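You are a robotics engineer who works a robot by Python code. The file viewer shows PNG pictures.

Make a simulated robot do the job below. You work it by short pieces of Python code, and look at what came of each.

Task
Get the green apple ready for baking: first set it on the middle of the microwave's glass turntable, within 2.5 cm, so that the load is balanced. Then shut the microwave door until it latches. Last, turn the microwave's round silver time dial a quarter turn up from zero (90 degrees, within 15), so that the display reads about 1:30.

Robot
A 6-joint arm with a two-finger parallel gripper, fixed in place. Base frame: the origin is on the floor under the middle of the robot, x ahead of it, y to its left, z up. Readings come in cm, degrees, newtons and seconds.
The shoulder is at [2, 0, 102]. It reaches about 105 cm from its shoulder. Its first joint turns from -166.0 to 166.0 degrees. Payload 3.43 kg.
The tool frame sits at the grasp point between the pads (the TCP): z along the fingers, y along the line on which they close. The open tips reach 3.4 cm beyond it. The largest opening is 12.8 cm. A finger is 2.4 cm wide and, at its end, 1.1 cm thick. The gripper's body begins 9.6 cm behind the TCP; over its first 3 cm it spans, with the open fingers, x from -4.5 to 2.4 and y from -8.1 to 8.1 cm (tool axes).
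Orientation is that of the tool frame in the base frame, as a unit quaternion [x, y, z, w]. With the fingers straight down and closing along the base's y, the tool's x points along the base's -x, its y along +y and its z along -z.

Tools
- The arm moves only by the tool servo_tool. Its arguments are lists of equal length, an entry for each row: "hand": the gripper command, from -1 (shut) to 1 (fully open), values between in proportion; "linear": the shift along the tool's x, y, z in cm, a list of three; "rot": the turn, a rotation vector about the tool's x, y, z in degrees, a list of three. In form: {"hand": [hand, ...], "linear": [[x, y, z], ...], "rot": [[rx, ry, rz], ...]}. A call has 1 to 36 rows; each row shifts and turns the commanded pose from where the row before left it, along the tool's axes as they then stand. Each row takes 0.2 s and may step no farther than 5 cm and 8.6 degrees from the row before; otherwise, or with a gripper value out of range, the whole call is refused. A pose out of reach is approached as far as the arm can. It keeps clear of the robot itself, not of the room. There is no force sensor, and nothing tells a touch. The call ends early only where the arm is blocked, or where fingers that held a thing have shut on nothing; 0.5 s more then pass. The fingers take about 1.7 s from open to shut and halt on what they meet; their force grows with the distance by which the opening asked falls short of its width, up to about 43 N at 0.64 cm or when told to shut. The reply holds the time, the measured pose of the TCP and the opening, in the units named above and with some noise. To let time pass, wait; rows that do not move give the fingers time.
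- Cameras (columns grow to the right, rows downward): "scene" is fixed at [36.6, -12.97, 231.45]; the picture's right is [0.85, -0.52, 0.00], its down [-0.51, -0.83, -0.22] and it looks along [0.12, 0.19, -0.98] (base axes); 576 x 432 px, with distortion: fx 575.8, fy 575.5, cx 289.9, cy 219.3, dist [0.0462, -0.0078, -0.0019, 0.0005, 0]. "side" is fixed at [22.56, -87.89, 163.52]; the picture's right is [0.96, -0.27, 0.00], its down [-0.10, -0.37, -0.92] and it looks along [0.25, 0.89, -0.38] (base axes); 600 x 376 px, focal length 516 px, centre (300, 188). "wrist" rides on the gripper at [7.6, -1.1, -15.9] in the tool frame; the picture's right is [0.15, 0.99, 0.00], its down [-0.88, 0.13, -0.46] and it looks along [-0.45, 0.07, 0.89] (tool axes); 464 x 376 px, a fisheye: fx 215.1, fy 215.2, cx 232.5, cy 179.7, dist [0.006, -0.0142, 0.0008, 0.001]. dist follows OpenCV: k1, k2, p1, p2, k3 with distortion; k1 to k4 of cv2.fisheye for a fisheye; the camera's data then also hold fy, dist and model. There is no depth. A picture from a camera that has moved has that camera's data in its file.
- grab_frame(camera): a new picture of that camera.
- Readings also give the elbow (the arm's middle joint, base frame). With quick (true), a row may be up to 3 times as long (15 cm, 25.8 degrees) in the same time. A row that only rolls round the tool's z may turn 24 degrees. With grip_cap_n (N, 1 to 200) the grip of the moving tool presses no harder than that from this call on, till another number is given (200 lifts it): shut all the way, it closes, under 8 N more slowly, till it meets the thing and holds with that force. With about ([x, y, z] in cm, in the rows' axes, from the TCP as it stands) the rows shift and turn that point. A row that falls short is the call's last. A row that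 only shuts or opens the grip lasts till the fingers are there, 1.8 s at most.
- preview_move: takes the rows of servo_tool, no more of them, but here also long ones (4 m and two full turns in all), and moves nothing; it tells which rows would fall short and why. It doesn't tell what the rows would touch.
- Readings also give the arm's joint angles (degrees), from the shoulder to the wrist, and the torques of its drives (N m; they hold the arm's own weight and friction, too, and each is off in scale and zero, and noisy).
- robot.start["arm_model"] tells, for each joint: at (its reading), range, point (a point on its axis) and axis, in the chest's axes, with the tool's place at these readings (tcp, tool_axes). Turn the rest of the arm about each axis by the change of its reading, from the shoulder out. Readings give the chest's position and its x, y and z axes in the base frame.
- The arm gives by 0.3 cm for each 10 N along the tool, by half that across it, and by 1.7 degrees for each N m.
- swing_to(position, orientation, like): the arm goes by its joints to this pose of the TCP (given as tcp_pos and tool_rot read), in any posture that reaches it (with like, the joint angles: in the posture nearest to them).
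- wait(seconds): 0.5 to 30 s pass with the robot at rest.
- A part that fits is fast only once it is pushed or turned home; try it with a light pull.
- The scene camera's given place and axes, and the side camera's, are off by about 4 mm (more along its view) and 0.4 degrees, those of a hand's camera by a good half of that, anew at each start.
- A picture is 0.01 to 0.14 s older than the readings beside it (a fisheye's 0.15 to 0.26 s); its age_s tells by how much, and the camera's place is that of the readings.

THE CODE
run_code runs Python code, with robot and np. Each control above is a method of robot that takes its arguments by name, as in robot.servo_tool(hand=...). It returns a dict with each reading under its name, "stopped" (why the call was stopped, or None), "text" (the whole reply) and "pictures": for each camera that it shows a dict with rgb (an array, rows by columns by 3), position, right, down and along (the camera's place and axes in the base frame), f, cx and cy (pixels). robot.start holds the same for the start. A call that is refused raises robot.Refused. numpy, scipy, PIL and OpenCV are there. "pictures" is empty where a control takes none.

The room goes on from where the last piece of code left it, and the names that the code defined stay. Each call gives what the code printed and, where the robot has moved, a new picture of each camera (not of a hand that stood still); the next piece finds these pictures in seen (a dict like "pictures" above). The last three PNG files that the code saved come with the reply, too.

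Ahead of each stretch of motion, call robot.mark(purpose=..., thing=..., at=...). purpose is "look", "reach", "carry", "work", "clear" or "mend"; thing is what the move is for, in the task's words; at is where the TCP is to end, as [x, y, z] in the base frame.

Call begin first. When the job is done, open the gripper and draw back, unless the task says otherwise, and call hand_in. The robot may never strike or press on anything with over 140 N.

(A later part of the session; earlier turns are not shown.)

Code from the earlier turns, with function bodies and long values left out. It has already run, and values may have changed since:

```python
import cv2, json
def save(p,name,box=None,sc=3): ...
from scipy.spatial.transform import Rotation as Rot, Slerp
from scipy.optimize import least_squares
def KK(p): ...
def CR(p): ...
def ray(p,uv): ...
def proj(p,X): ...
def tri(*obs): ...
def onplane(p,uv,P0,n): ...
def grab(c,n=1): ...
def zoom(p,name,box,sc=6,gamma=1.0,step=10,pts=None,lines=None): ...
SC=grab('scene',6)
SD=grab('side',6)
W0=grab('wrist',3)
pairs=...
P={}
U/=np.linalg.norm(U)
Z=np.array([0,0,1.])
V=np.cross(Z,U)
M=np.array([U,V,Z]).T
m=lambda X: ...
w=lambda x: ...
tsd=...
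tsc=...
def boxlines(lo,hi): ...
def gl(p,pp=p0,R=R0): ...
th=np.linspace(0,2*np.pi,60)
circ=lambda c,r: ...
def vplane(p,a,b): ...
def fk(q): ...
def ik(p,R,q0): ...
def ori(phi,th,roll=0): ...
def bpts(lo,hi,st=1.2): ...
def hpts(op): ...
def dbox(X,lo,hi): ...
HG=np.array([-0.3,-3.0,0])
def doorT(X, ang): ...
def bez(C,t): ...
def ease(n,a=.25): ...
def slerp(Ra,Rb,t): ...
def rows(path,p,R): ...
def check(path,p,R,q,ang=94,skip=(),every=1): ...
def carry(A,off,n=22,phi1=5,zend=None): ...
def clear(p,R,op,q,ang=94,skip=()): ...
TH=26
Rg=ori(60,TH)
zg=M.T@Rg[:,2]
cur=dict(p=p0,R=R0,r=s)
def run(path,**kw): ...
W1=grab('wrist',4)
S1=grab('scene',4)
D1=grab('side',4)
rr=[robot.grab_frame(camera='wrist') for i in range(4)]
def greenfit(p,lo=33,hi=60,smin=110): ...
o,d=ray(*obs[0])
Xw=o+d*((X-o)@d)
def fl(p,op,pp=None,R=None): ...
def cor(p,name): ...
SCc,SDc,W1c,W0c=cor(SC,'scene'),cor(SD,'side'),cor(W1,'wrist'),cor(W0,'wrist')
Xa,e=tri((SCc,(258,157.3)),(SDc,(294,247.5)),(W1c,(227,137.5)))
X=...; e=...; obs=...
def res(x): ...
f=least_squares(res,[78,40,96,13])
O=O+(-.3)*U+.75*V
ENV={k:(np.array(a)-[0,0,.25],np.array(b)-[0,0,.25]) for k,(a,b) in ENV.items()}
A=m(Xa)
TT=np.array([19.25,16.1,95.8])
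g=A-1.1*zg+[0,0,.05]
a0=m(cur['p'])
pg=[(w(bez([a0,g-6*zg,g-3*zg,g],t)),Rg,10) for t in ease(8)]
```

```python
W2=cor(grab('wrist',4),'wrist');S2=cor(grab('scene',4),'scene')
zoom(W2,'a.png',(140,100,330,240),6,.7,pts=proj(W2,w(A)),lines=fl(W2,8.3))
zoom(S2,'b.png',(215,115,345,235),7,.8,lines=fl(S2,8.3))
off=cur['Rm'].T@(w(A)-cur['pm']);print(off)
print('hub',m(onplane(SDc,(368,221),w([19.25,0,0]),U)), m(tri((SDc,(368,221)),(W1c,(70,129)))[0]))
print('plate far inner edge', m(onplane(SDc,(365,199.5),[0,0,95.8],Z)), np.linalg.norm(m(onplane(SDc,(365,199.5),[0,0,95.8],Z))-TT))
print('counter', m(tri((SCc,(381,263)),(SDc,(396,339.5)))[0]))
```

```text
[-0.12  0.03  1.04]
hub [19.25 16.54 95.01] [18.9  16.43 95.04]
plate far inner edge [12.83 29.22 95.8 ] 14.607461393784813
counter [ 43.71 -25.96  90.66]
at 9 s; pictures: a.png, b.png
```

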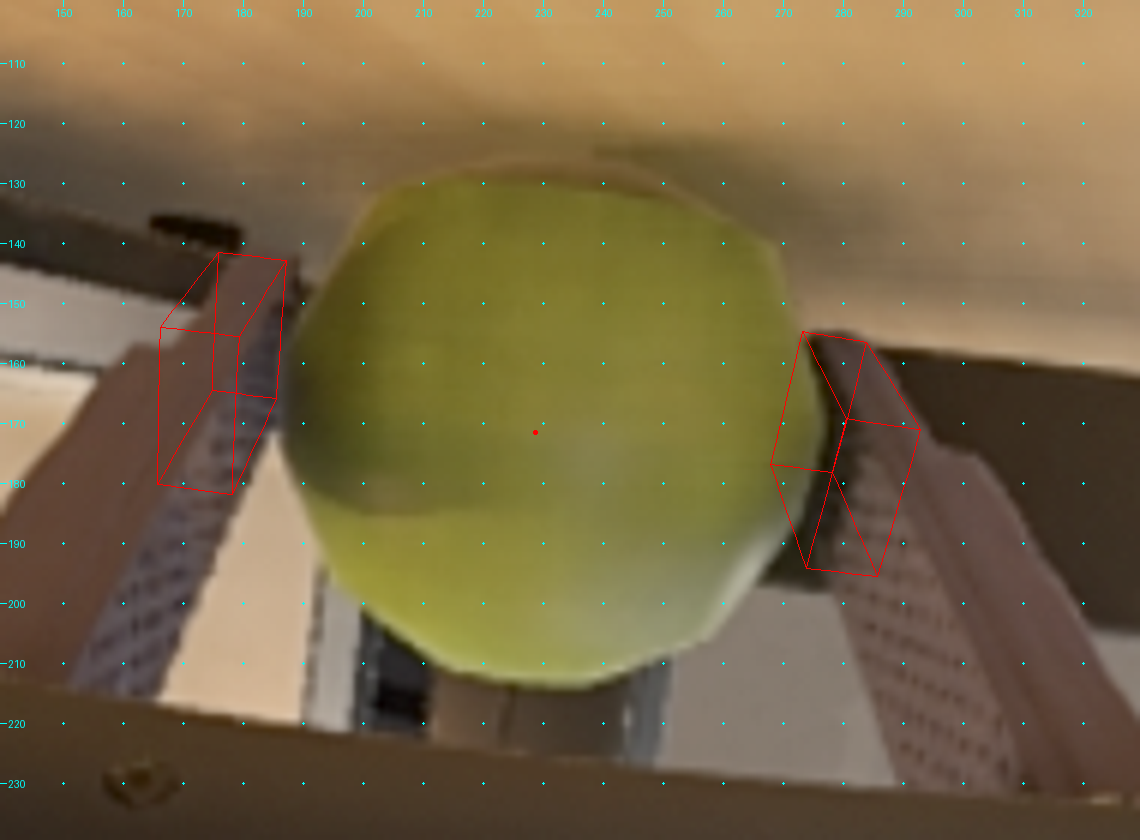

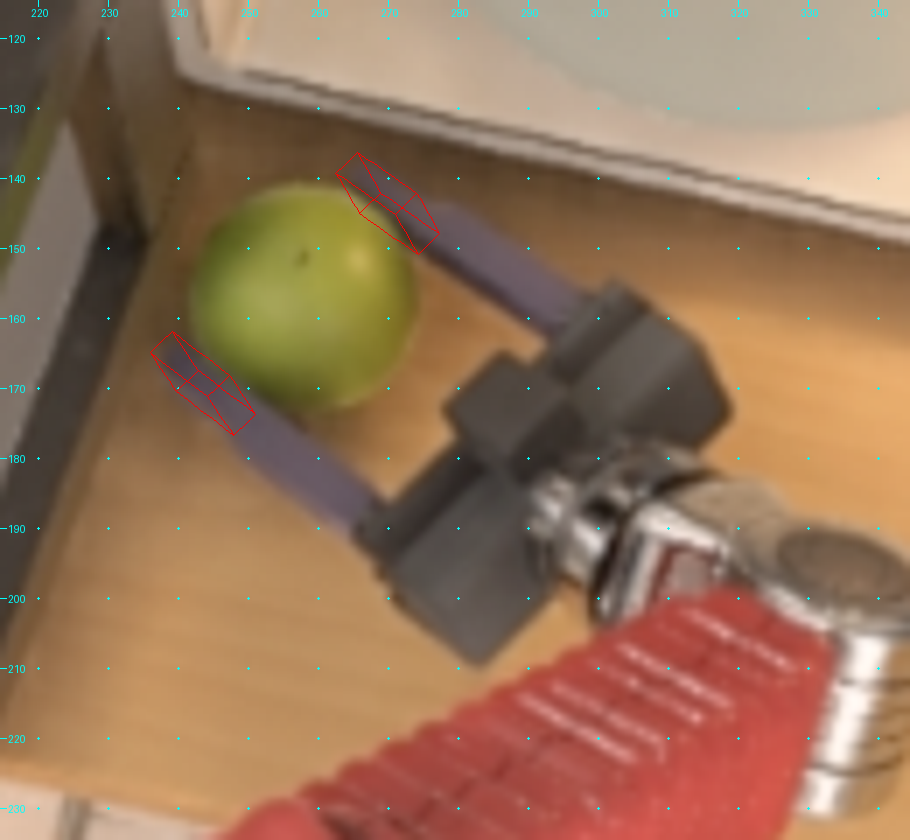

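```python
TT=np.array([19.2,16.25,95.75])
def carry(A,off,n=22,phi1=5,zend=None):
    E=np.array([TT[0],TT[1],zend]); out=[]
    for t in ease(n):
        c=bez([A,A+[2.5,-2,8],[19,-11,102.7],[19.2,-3,102.2],[19.2,13.5,102.2],E],t)
        sm=np.clip((t-.06)/.62,0,1); sm=sm*sm*(3-2*sm)
        R=ori(60+(phi1-60)*sm,TH); out.append((w(c)-R@off,R,8.3))
    return out
pc=carry(m(cur['p']+Rg@off),off,zend=100.8)
check(pc,cur['p'],cur['R'],cur['q'],every=3)
Rp=pc[-1][1]
robot.mark(purpose='carry',thing='green apple',at=(pc[-1][0]-[0,0,1.1]).round(1).tolist())
r=run([(a,b,0) for a,b,_ in pc])
```

```text
n 22 max step 2.63 7.36
0 [ 8.8 -8.7 95.6] [  -8.   37.   96.   67.   77. -132.]  [(1.1, 'fing', 'door'), (1.8, 'fing', 'floor'), (2.1, 'fing', 'counter')]
3 [10.8 -9.5 98.9] [  -6.   34.   95.   66.   79. -129.]  [(3.0, 'fing', 'door'), (3.4, 'fing', 'floor'), (4.5, 'fing', 'plate')]
6 [ 14.3  -9.3 101.6] [  -4.   28.  101.   72.   70. -125.]  [(5.1, 'fing', 'floor'), (5.4, 'fing', 'plate'), (5.9, 'fing', 'door')]
9 [ 17.1  -6.3 102.5] [  -6.   23.  109.   87.   52. -124.]  [(4.4, 'fing', 'plate'), (5.0, 'fing', 'floor'), (8.4, 'fing', 'door')]
12 [ 18.6  -0.2 102.5] [ -13.   24.  106.  103.   35. -125.]  [(3.4, 'fing', 'plate'), (4.8, 'fing', 'floor'), (9.0, 'fing', 'counter')]
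15 [ 19.2   7.6 102.2] [ -17.   33.   93.  100.   29. -117.]  [(3.1, 'fing', 'plate'), (4.5, 'fing', 'floor'), (5.1, 'body', 'top')]
18 [ 19.3  13.8 101.6] [ -19.   40.   81.   93.   27. -108.]  [(2.4, 'fing', 'plate'), (3.8, 'fing', 'floor'), (3.9, 'body', 'top')]
21 [ 19.3  15.3 101.1] [ -20.   42.   77.   91.   26. -105.]  [(2.0, 'fing', 'plate'), (3.0, 'wrist', 'top'), (3.2, 'fore', 'top')]
time: 13.4
tcp_pos: [79.48, 39.79, 100.78]
tool_rot: [-0.357, 0.77, 0.221, 0.48]
gripper_width: 8.28
joint angles: [-19.8, 42.5, 0.0, 77.3, 90.9, 26.4, -105.3]
joint torques: [-0.05, -32.1, -0.5, -13.23, 0.74, 0.37, 0.03]
elbow: [30.17, 10.07, 128.71]
joints allow a turn about the tool's z of: [280.0, -60.0]
chest position: [0.04, 0.02, 101.89]
chest axes: [[1.0, 0.0, -0.0006], [0.0, 1.0, -0.0001], [0.0006, 0.0001, 1.0]]
stopped None m [ 19.38  15.4  100.78] err(m axes) [ 0.07  0.13 -0.37] [-0.13  0.19 -0.22]
at 13 s; pictures: scene, wrist, side
```

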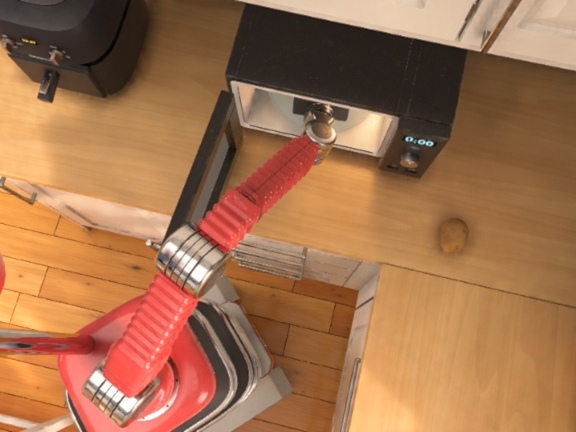

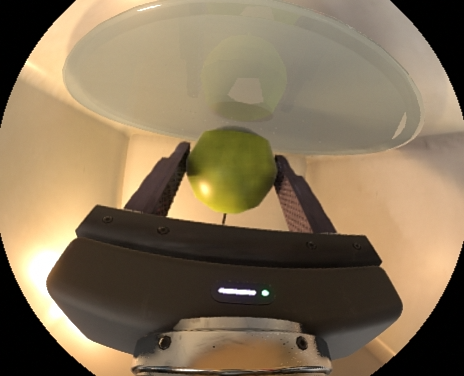

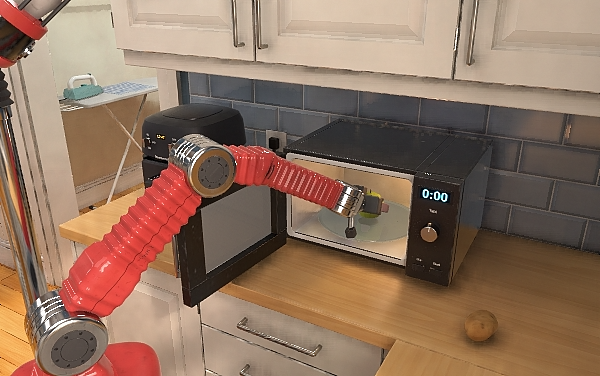

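```python
W3=cor(grab('wrist',4),'wrist')
Ac=cur['pm']+cur['Rm']@off;print(m(Ac))
mir=Ac.copy();mir[2]=2*TT[2]-Ac[2]
def sph(p,c,r):
    d=c-p['position'];d/=np.linalg.norm(d);a=np.cross(d,Z);a/=np.linalg.norm(a);b=np.cross(d,a);return proj(p,c+r*(np.outer(np.cos(th),a)+np.outer(np.sin(th),b)))
zoom(W3,'a.png',(40,0,440,240),3.5,1.3,step=20,pts=np.r_[proj(W3,circ(w([TT[0],TT[1],96.4]),15.05)),proj(W3,[Ac,w(TT),mir]),sph(W3,mir,4)[::3],sph(W3,Ac,4)[::3]])
e=dict(W3);a=W3['rgb'].astype(float);mu=a[40:120,200:290].mean((0,1));e['rgb']=np.clip((a-mu)*4+128,0,255).astype(np.uint8)
zoom(e,'b.png',(170,15,320,165),6,1)
```

```text
[ 19.27  16.38 100.43]
at 13 s; pictures: a.png, b.png
```

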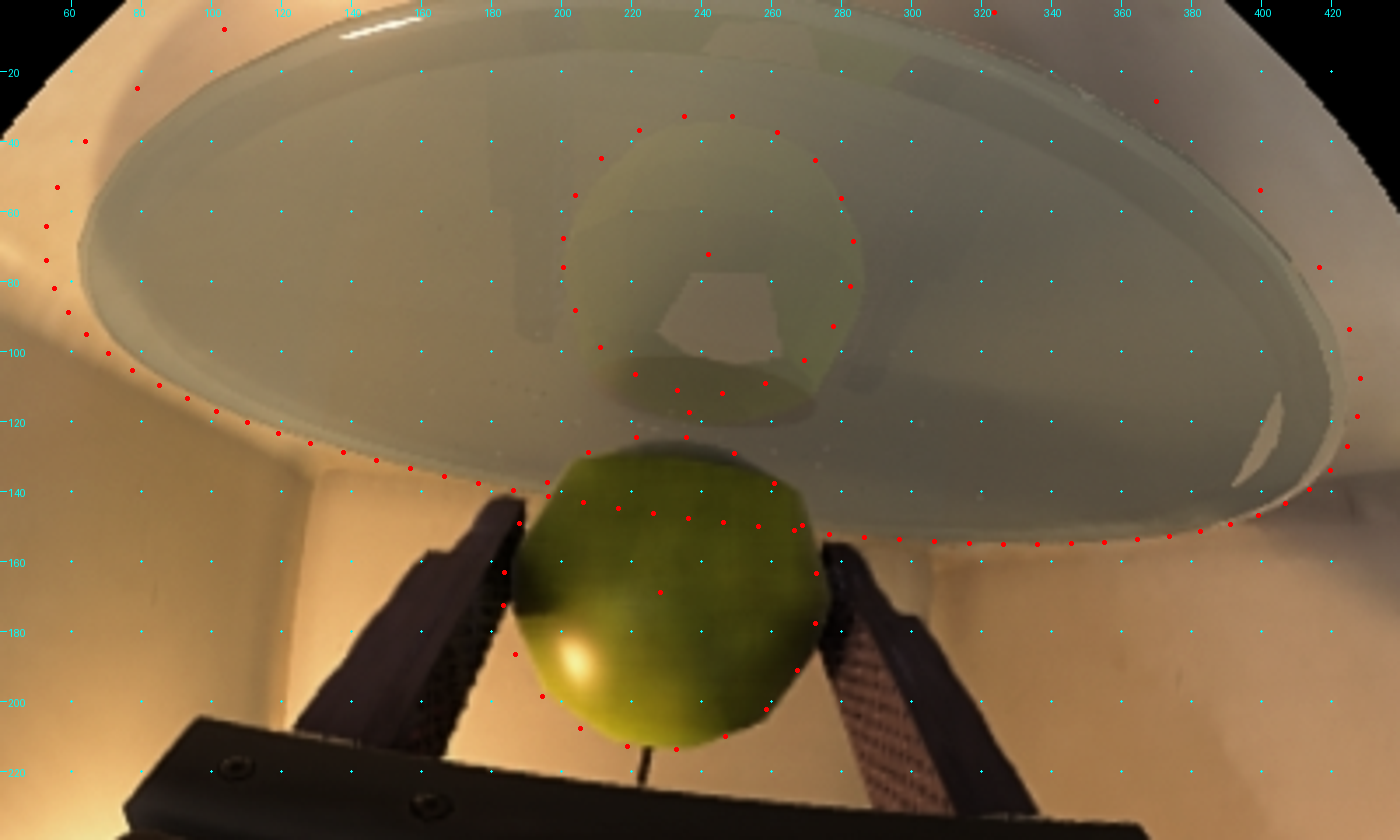

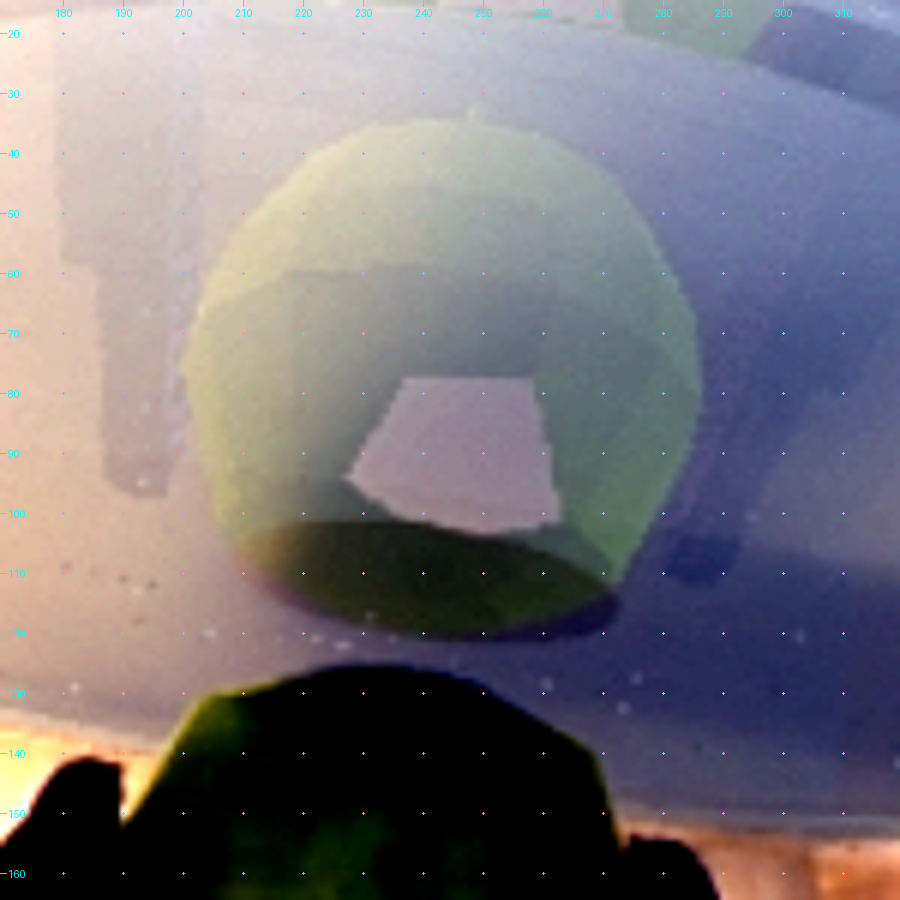

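```python
t3=[(62,72),(66,55),(80,36.5),(100,20),(130,5),(300,6),(340,23),(380,49),(410,76),(423,105),(422,125),(405,143),(370,152),(330,154),(290,152),(180,137),(140,127),(100,112),(75,96)]
t1=[(2,130),(20,134),(50,139),(100,145.5),(130,148),(146,147),(10,119),(40,120.5),(80,126),(120,135)]
thf=np.linspace(0,2*np.pi,1500)
def cres(x,sets):
    C=x[:3]+x[3]*np.c_[np.cos(thf),np.sin(thf),0*thf];r=[]
    for p,L in sets:
        c=proj(p,C).astype(np.float32).reshape(-1,1,2)
        r+=[cv2.pointPolygonTest(c,(float(a),float(b)),True) for a,b in L]
    return np.array(r)
for sets in ([(W3,t3),(W1c,t1),(SDc,tsd[:9]),(SCc,tsc)],[(W3,t3),(W1c,t1)],[(W3,t3),(SDc,tsd[:9]),(SCc,tsc)]):
    f=least_squares(cres,np.r_[w([19.2,16.3,96.5]),15],args=(sets,),diff_step=1e-4);print(m(f.x[:3]),f.x[3],np.abs(f.fun).mean())
print('hub',m(onplane(W3,(241,112.5),[0,0,95.3],Z)),m(onplane(W3,(241,112.5),[0,0,95.6],Z)),m(W3['position']))
# height from the mirror image of the fingertips / apple equator
for a,b in (((185,141.5),(192.5,97)),((278,155),(287,111)),((231,169),(243.3,76.5))):
    o,d1=ray(W3,a);_,d2=ray(W3,b)
    hd=np.hypot(*((Ac if a[0]==231 else cur['pm']+cur['Rm']@[1.2,-4.5 if a[0]<200 else 4.5,3.4])-o)[:2])
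    z1,z2=[o[2]+hd*d[2]/np.hypot(*d[:2]) for d in(d1,d2)];print(z1,z2,(z1+z2)/2)
```

```text
[18.95 16.37 96.31] 14.751360653950087 0.9667958682345718
[18.98 16.21 96.33] 14.597425218825784 0.762290175986864
[18.94 16.45 96.28] 14.806678683133208 1.1433947374613864
hub [18.88 16.02 95.3 ] [19.03 15.06 95.6 ] [ 21.82  -2.29 101.07]
98.3241285631081 93.76355212984718 96.04384034647765
98.34359324745246 93.74048226635037 96.04203775690141
100.4024051134299 91.52944622411493 95.96592566877241
at 13 s; pictures: none, as the robot has not moved
```

```python
TT=np.array([18.95,16.3,96.0])
pa=cur['p'].copy(); pb=pa+M@[-.15,-.05,-.68]
robot.mark(purpose='carry',thing='green apple',at=(cur['pm']+pb-pa).round(1).tolist())
r=run([(pa+(pb-pa)*t,Rp,0) for t in (.45,.8,1)])
W4=cor(grab('wrist',2),'wrist')
robot.mark(purpose='clear',thing='green apple',at=cur['pm'].round(1).tolist())
r=run([(pb,Rp,11)])
W5=cor(grab('wrist',2),'wrist')
zoom(W4,'a.png',(150,20,320,240),4,.9);zoom(W5,'b.png',(150,20,320,240),4,.9)
```

```text
time: 14.3
tcp_pos: [79.39, 39.83, 100.35]
tool_rot: [-0.357, 0.769, 0.221, 0.481]
gripper_width: 8.28
joint angles: [-20.0, 42.7, 0.0, 77.9, 92.6, 26.3, -107.1]
joint torques: [-0.71, -30.16, -0.37, -11.01, 0.39, 0.38, 0.01]
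elbow: [30.25, 10.23, 128.74]
joints allow a turn about the tool's z of: [280.0, -60.0]
chest position: [0.03, 0.02, 101.89]
chest axes: [[1.0, 0.0, -0.0005], [0.0, 1.0, 0.0], [0.0005, 0.0, 1.0]]
stopped None m [ 19.29  15.36 100.35] err(m axes) [ 0.13  0.14 -0.12] [-0.12  0.04 -0.28]
time: 15.2
tcp_pos: [79.19, 39.92, 100.28]
tool_rot: [-0.356, 0.769, 0.221, 0.482]
gripper_width: 10.97
joint angles: [-20.0, 42.7, 0.0, 78.1, 92.9, 26.3, -107.4]
joint torques: [0.18, -29.91, -0.41, -11.73, 0.37, 0.33, 0.09]
elbow: [30.1, 10.05, 128.47]
joints allow a turn about the tool's z of: [280.0, -60.0]
chest position: [0.03, 0.02, 101.89]
chest axes: [[1.0, 0.0, -0.0005], [0.0, 1.0, 0.0], [0.0005, 0.0, 1.0]]
stopped None m [ 19.08  15.28 100.28] err(m axes) [-0.08  0.06 -0.19] [-0.02 -0.07 -0.22]
at 15 s; pictures: scene, wrist, side, a.png, b.png
```

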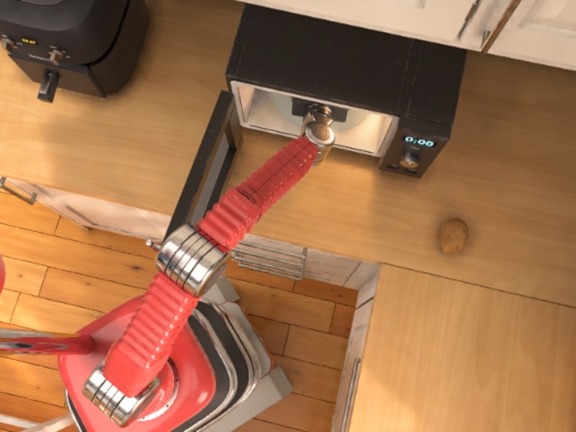

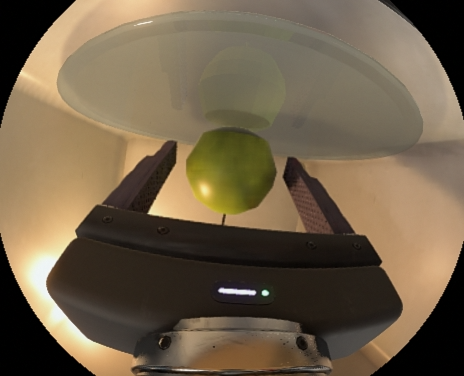

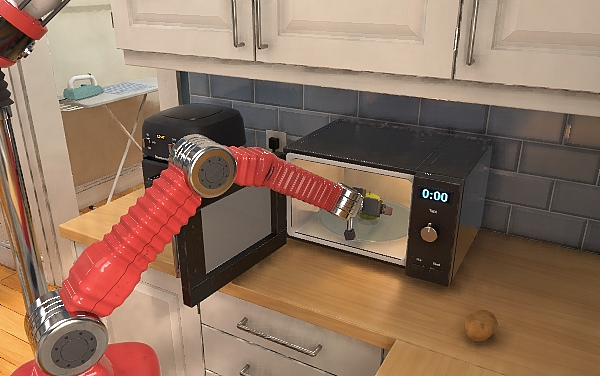

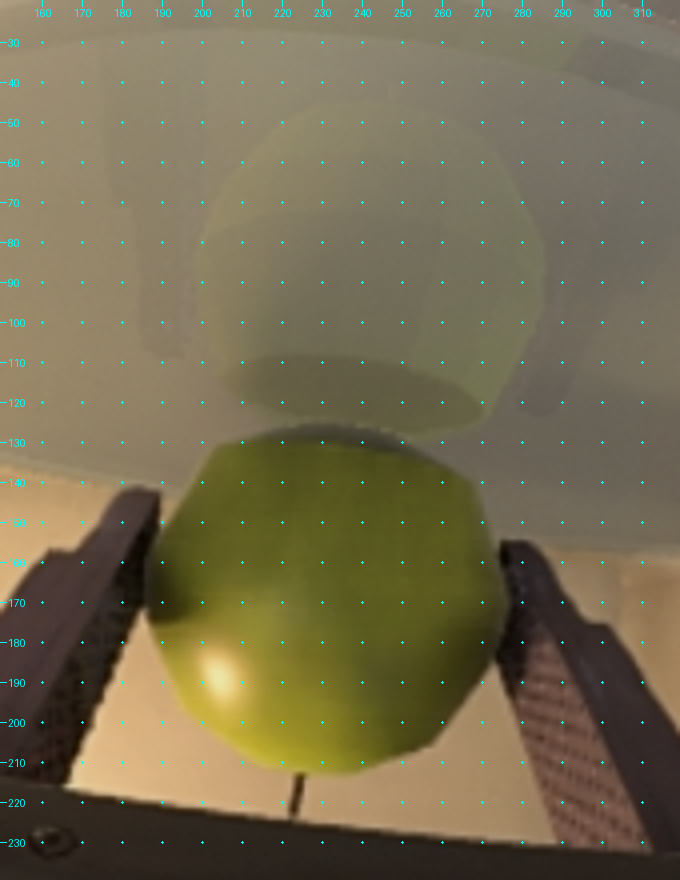

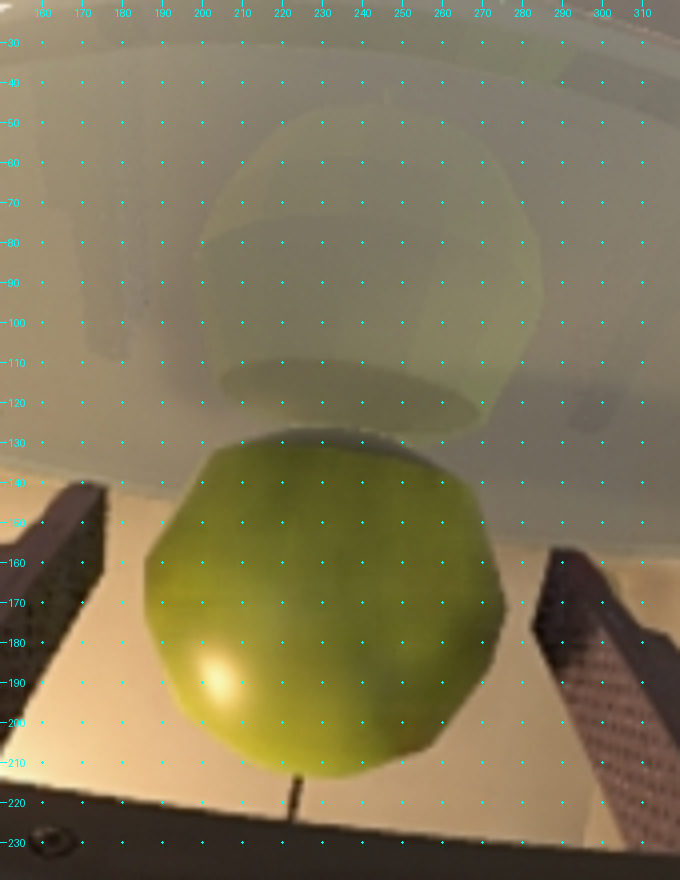

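```python
def sstep(t,a=0,b=1):
    x=np.clip((t-a)/(b-a),0,1);return x*x*(3-2*x)
def bylen(fn,n,a=.25,wr=.35):
    ts=np.linspace(0,1,300);Ps=[fn(t) for t in ts]
    d=[np.hypot(np.linalg.norm(b[0]-a_[0]),wr*np.degrees(Rot.from_matrix(a_[1].T@b[1]).magnitude())) for a_,b in zip(Ps,Ps[1:])]
    S=np.r_[0,np.cumsum(d)];return [fn(np.interp(e*S[-1],S,ts)) for e in ease(n,a)]
TIP=np.array([[x,y,3.4] for x in(-1.2,1.2) for y in(-.8,.8)])
def doorpose(a,gap=0,rad=27,zc=116.3):
    R=ori(-a*.5,35+30*a/94); Ra=Rot.from_euler('z',-a,degrees=True).as_matrix()
    c=HG+Ra@(np.array([rad,-2.85,zc])-HG); n=M@Ra@[0,-1,0]
    p=w(c)-R@[0,0,3.4]; d=((p+TIP@R.T-w(c))@n).min()
    return p+n*(gap-d),R,0
b0=m(cur['p']); b1=np.array([20.3,-6,106.5])
pout=[(w(bez([b0,b0+[.7,-8,1.5],b1],t)),Rp,11) for t in ease(10)]
q=check(pout,cur['p'],cur['R'],cur['q'],every=2)
pd,Rd,_=doorpose(94,2.0); d0=m(pd);print(d0)
def fover(t):
    return w(bez([b1,[21,-19,113],[17,-27,135],d0+[4,0,14],d0+[-2.5,0,11],d0],t)),ori(5-52*sstep(t,0,.85),TH+(65-TH)*sstep(t,0,.8)),11*(1-sstep(t,0,.5))
pover=bylen(fover,20)
q=check(pover,*pout[-1][:2],q)
angs=[94-(94-3)*t for t in ease(22,.3)]
parc=[doorpose(94,1.4),doorpose(94,.5)]+[doorpose(a) for a in angs]
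q=check(parc,pd,Rd,q,ang=[94,94]+angs,every=3)
print(robot.preview_move(**rows(pout+pover,cur['p'],cur['R']))['text'])
```

```text
n 10 max step 3.11 0.0
0 [ 19.2  14.6 100.6] [ -20.   42.   79.   94.   27. -108.]  [(1.5, 'fing', 'plate'), (2.9, 'fing', 'floor'), (3.9, 'wrist', 'top')]
2 [ 19.5  10.8 101.4] [ -18.   37.   87.   98.   28. -114.]  [(2.3, 'fing', 'plate'), (3.7, 'fing', 'floor'), (4.5, 'body', 'top')]
4 [ 19.8   5.9 102.7] [ -16.   31.   96.  100.   31. -118.]  [(3.6, 'fing', 'plate'), (5.0, 'fing', 'floor'), (5.3, 'body', 'top')]
6 [ 20.1   0.5 104.4] [ -13.   24.  104.  100.   33. -120.]  [(5.3, 'fing', 'plate'), (6.7, 'fing', 'floor'), (7.6, 'body', 'top')]
8 [ 20.3  -5.  106.2] [  -9.   17.  111.   98.   36. -120.]  [(7.6, 'fing', 'plate'), (8.6, 'fing', 'floor'), (9.2, 'fing', 'right')]
9 [ 20.3  -6.  106.5] [  -8.   16.  112.   97.   37. -120.]  [(8.4, 'fing', 'plate'), (9.1, 'fing', 'floor'), (9.5, 'fing', 'right')]
[ -6.42 -30.99 119.38]
n 20 max step 3.66 6.31
0 [ 20.3  -6.5 106.8] [  -8.   15.  113.   97.   37. -120.]  [(8.9, 'fing', 'plate'), (9.5, 'fing', 'floor'), (9.6, 'fing', 'right')]
1 [ 20.4  -8.  107.7] [  -7.   13.  115.   95.   37. -118.]  [(10.0, 'fing', 'right'), (10.2, 'fing', 'top'), (10.4, 'fing', 'plate')]
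2 [ 20.3 -10.2 109.3] [  -6.    9.  116.   91.   37. -114.]  [(9.9, 'fing', 'top'), (11.2, 'body', 'door'), (11.2, 'fing', 'right')]
3 [ 20.  -12.7 111.6] [  -5.    4.  118.   85.   37. -107.]  [(10.2, 'fing', 'top'), (10.8, 'body', 'door'), (11.5, 'fing', 'door')]
4 [ 19.4 -15.1 114.2] [ -5.  -1. 119.  77.  35. -97.]  [(10.0, 'body', 'door'), (11.6, 'fing', 'top'), (11.6, 'fing', 'door')]
5 [ 18.4 -17.4 116.9] [ -5.  -7. 119.  65.  34. -82.]  [(8.9, 'body', 'door'), (11.6, 'fing', 'door'), (13.2, 'fing', 'top')]
6 [ 17.2 -19.4 119.5] [ -7. -12. 119.  51.  33. -65.]  [(7.9, 'body', 'door'), (11.1, 'fing', 'door'), (14.9, 'fore', 'door')]
7 [ 15.6 -21.3 121.9] [-10. -16. 117.  35.  35. -46.]  [(8.0, 'body', 'door'), (10.6, 'fing', 'door'), (15.8, 'body', 'handle')]
8 [ 13.8 -23.  124.2] [-14. -19. 115.  20.  39. -26.]  [(9.3, 'body', 'door'), (10.1, 'fing', 'door'), (16.4, 'body', 'handle')]
9 [ 11.6 -24.5 126.2] [-19. -21. 112.   7.  45.  -9.]  [(9.7, 'fing', 'door'), (11.3, 'body', 'door'), (16.9, 'body', 'handle')]
10 [  9.2 -25.9 127.8] [-25. -22. 109.  -4.  53.   5.]  [(8.8, 'fing', 'door'), (13.1, 'body', 'door'), (18.3, 'body', 'handle')]
11 [  6.6 -27.2 129.1] [-32. -22. 106. -11.  61.  18.]  [(7.7, 'fing', 'door'), (15.3, 'body', 'door'), (17.4, 'fing', 'handle')]
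12 [  3.8 -28.3 129.8] [-39. -22. 102. -16.  70.  29.]  [(6.9, 'fing', 'door'), (15.8, 'fing', 'handle'), (16.6, 'body', 'door')]
13 [  0.7 -29.3 130.1] [-45. -20. 100. -19.  77.  40.]  [(6.6, 'fing', 'door'), (14.0, 'fing', 'handle'), (17.3, 'body', 'door')]
14 [ -2.4 -30.1 129.4] [-51. -19.  99. -20.  83.  49.]  [(6.0, 'fing', 'door'), (12.2, 'fing', 'handle'), (17.0, 'body', 'door')]
15 [ -5.3 -30.7 127.5] [-57. -18. 101. -21.  84.  58.]  [(4.5, 'fing', 'door'), (10.1, 'fing', 'handle'), (15.3, 'body', 'door')]
16 [ -6.7 -30.9 124.4] [-60. -19. 106. -22.  81.  63.]  [(2.8, 'fing', 'door'), (7.4, 'fing', 'handle'), (12.5, 'body', 'door')]
17 [ -6.8 -31.  121.7] [-60. -20. 110. -22.  78.  65.]  [(2.1, 'fing', 'door'), (5.8, 'fing', 'handle'), (10.0, 'body', 'door')]
18 [ -6.5 -31.  120. ] [-59. -20. 113. -23.  76.  65.]  [(1.9, 'fing', 'door'), (5.2, 'fing', 'handle'), (8.2, 'body', 'door')]
19 [ -6.4 -31.  119.4] [-59. -20. 114. -23.  75.  65.]  [(1.7, 'fing', 'door'), (4.9, 'fing', 'handle'), (7.7, 'body', 'door')]
n 24 max step 2.54 3.13
0 [ -5.8 -31.  119.4] [-58. -20. 114. -22.  74.  64.]  [(1.1, 'fing', 'door'), (4.9, 'fing', 'handle'), (7.5, 'body', 'door')]
3 [ -3.3 -31.3 119.4] [-54. -22. 115. -22.  72.  59.]  [(-0.3, 'fing', 'door'), (4.9, 'fing', 'handle'), (7.2, 'body', 'door')]
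6 [  2.2 -31.4 119.3] [-43. -25. 119. -20.  64.  44.]  [(-0.2, 'fing', 'door'), (4.8, 'fing', 'handle'), (7.1, 'body', 'door')]
9 [  9.5 -29.7 119.1] [-27. -25. 121. -10.  51.  18.]  [(-0.2, 'fing', 'door'), (4.7, 'fing', 'handle'), (7.6, 'body', 'door')]
12 [ 16.1 -26.1 118.9] [-14. -18. 118.   6.  41. -10.]  [(-0.2, 'fing', 'door'), (4.6, 'fing', 'handle'), (8.4, 'body', 'door')]
15 [ 21.5 -20.8 118.7] [ -7.  -9. 112.  25.  37. -36.]  [(-0.1, 'fing', 'door'), (4.7, 'fing', 'handle'), (9.3, 'body', 'door')]
18 [ 25.2 -14.2 118.5] [ -5.   2. 104.  41.  37. -57.]  [(-0.1, 'fing', 'door'), (4.9, 'fing', 'handle'), (9.8, 'body', 'handle')]
21 [ 26.7  -8.9 118.3] [ -5.  10.  96.  50.  39. -68.]  [(-0.1, 'fing', 'door'), (4.9, 'fing', 'top'), (5.2, 'fing', 'handle')]
23 [ 26.9  -7.8 118.3] [ -5.  11.  95.  52.  39. -70.]  [(-0.1, 'fing', 'door'), (3.8, 'fing', 'top'), (5.2, 'fing', 'handle')]
every row is in reach
at 15 s; pictures: scene, wrist, side
```

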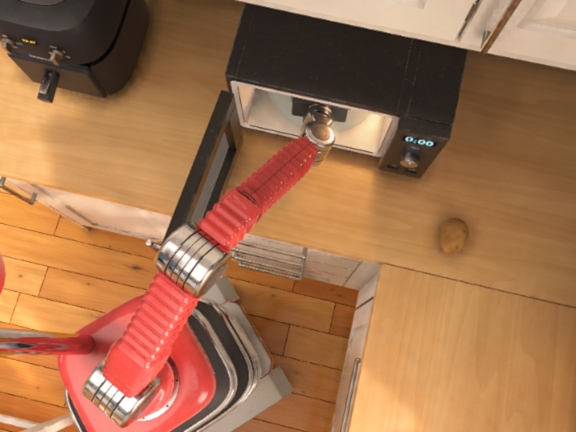

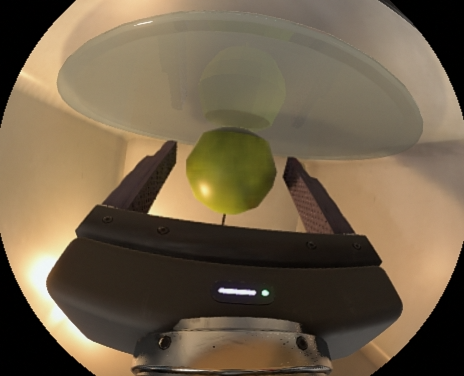

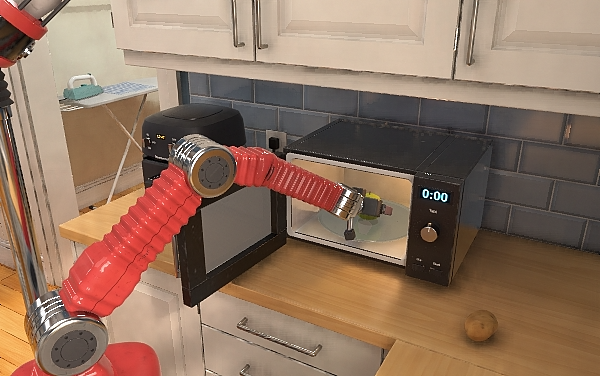

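```python
robot.mark(purpose='clear',thing='green apple',at=pout[-1][0].round(1).tolist())
r=run(pout); W6=cor(r['pictures']['wrist'],'wrist') if 'wrist' in r['pictures'] else None
assert r['stopped'] is None
robot.mark(purpose='reach',thing='microwave door',at=pd.round(1).tolist())
r=run(pover)
D7=cor(grab('side',4),'side');S7=cor(grab('scene',3),'scene');W7=cor(grab('wrist',3),'wrist')
zoom(D7,'a.png',(280,150,430,270),7,1.1,pts=np.r_[sph(D7,w(TT+[0,0,3.9]),4.05)[::3],proj(D7,[w(TT)])])
zoom(W7,'b.png',(80,40,400,260),3.5,.7,step=20)
print(robot.preview_move(**rows(parc,cur['p'],cur['R']))['text'])
```

```text
time: 17.6
tcp_pos: [64.69, 24.24, 106.41]
tool_rot: [-0.357, 0.769, 0.221, 0.482]
gripper_width: 10.97
joint angles: [-8.4, 15.5, 0.0, 112.8, 97.5, 36.5, -120.4]
joint torques: [0.36, -20.09, -0.27, -10.38, 0.44, 0.65, 0.1]
elbow: [16.55, 1.84, 139.37]
joints allow a turn about the tool's z of: [290.0, -50.0]
chest position: [0.02, 0.01, 101.89]
chest axes: [[1.0, 0.0, -0.0004], [0.0, 1.0, 0.0], [0.0004, 0.0, 1.0]]
stopped None m [ 20.12  -6.05 106.41] err(m axes) [-0.18 -0.05 -0.09] [-0.07 -0.05 -0.31]
time: 22.1
tcp_pos: [28.34, 25.81, 119.1]
tool_rot: [0.022, 0.976, -0.006, 0.218]
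gripper_width: 1.5
joint angles: [-59.4, -19.7, 0.0, 113.8, -22.9, 75.0, 65.9]
joint torques: [0.58, -4.64, -0.45, -11.92, -0.56, -0.26, 0.01]
elbow: [-2.87, -8.31, 140.99]
joints allow a turn about the tool's z of: [100.0, -230.0]
chest position: [-0.01, 0.01, 101.89]
chest axes: [[1.0, 0.0, -0.0001], [0.0, 1.0, 0.0], [0.0001, 0.0, 1.0]]
stopped None m [ -6.45 -30.9  119.1 ] err(m axes) [-0.03  0.1  -0.28] [ 0.14 -0.18  0.  ]
every row is in reach
at 23 s; pictures: scene, wrist, side, a.png, b.png
```

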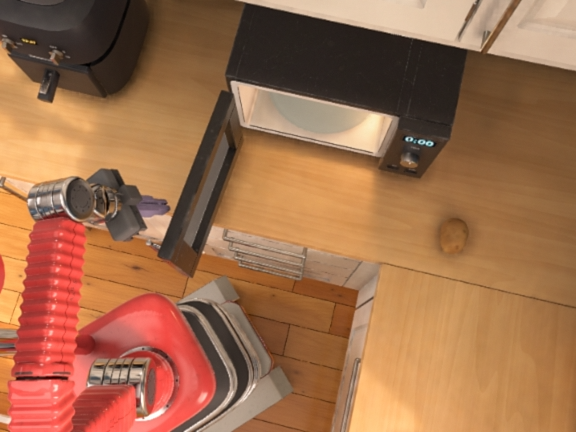

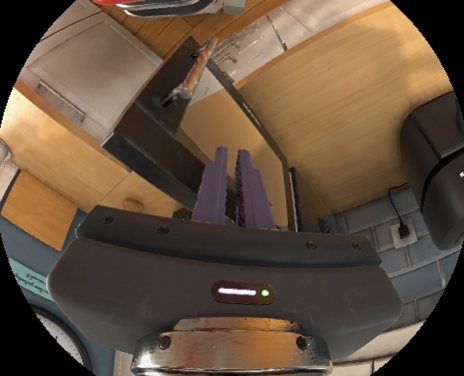

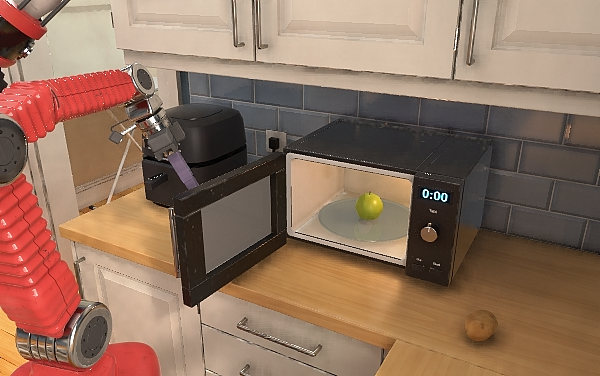

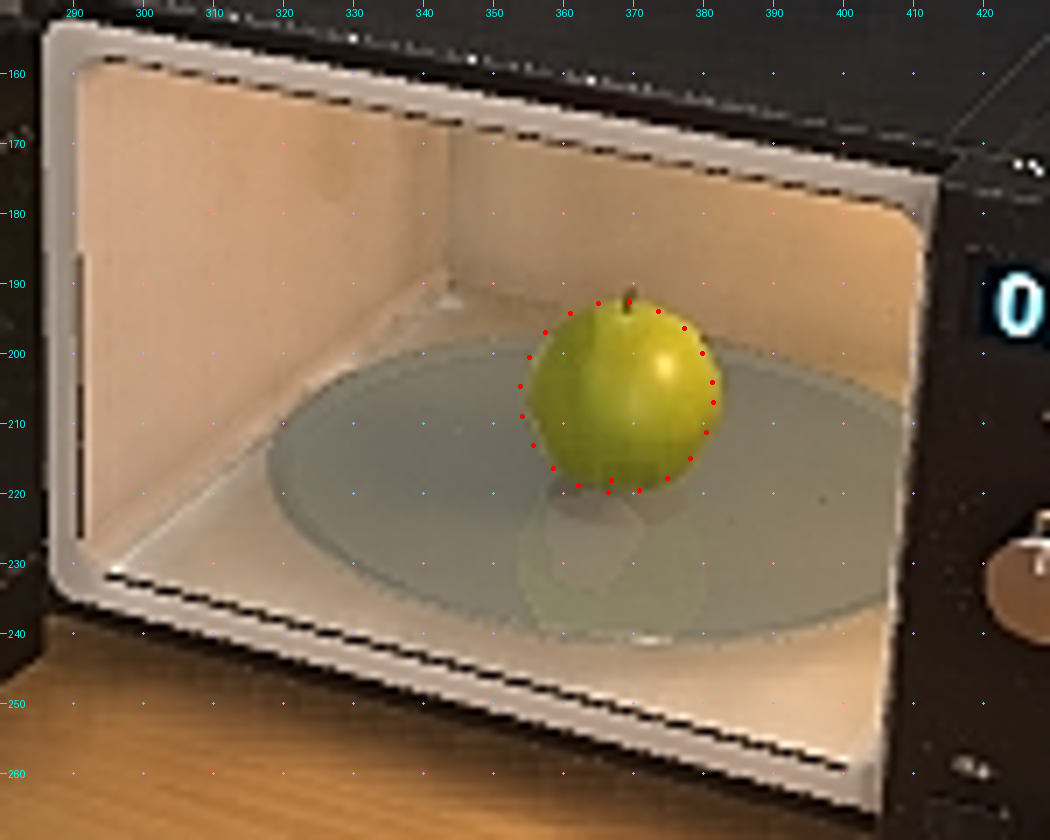

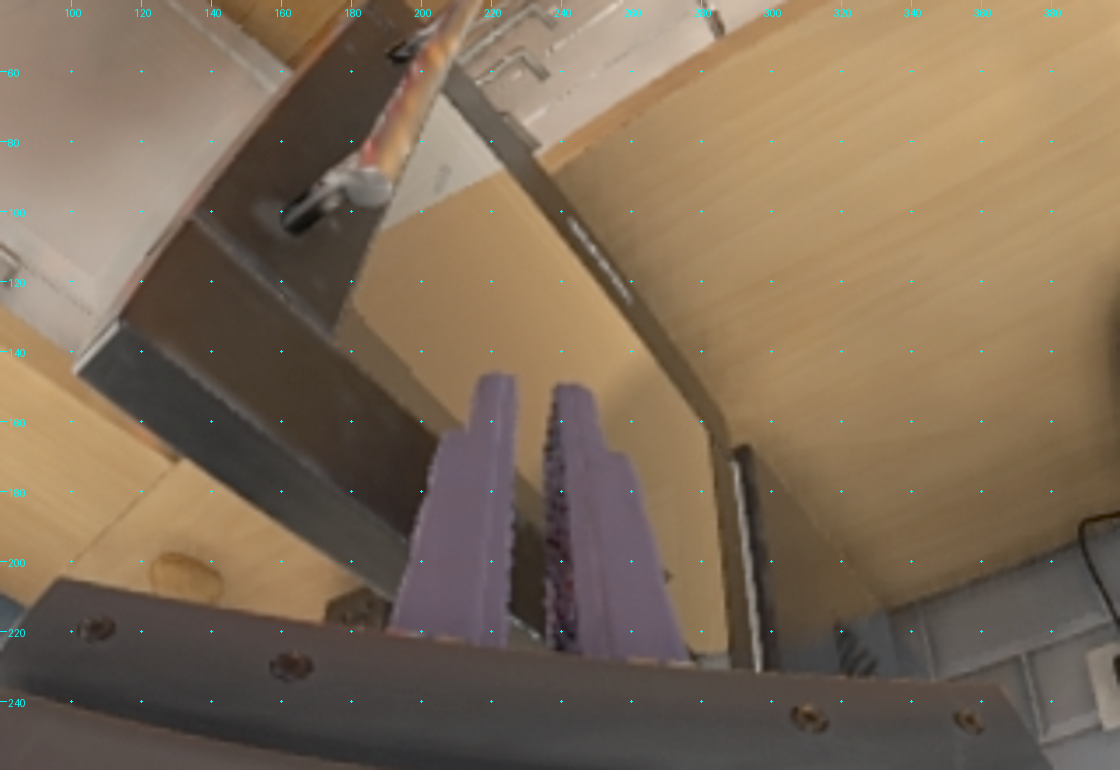

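```python
parc=[doorpose(94,1.4,zc=116.4),doorpose(94,.6,zc=116.5)]+[doorpose(a,zc=116.5) for a in angs]
robot.mark(purpose='work',thing='microwave door',at=doorpose(0,zc=116.5)[0].round(1).tolist())
r=run(parc)
D8=cor(grab('side',4),'side');S8=cor(grab('scene',4),'scene');W8=cor(grab('wrist',3),'wrist')
zoom(S8,'a.png',(210,50,470,200),5,.55)
zoom(D8,'b.png',(270,130,480,300),6,.55)
zoom(W8,'c.png',(60,20,400,260),3.5,.6,step=20)
```

```text
time: 27.7
tcp_pos: [68.26, 18.3, 118.43]
tool_rot: [-0.325, 0.83, 0.166, 0.422]
gripper_width: 0.01
joint angles: [-5.1, 11.3, 0.0, 94.1, 51.0, 39.4, -68.1]
joint torques: [-0.05, -19.02, -0.53, -11.81, 0.59, -0.45, 0.05]
elbow: [13.89, 0.88, 140.46]
joints allow a turn about the tool's z of: [240.0, -100.0]
chest position: [0.01, 0.01, 101.89]
chest axes: [[1.0, 0.0, -0.0003], [0.0, 1.0, 0.0], [0.0003, 0.0, 1.0]]
stopped None m [ 26.86  -7.66 118.43] err(m axes) [ 0.    0.1  -0.07] [0.08 0.11 0.15]
at 28 s; pictures: scene, wrist, side, a.png, b.png, c.png
```

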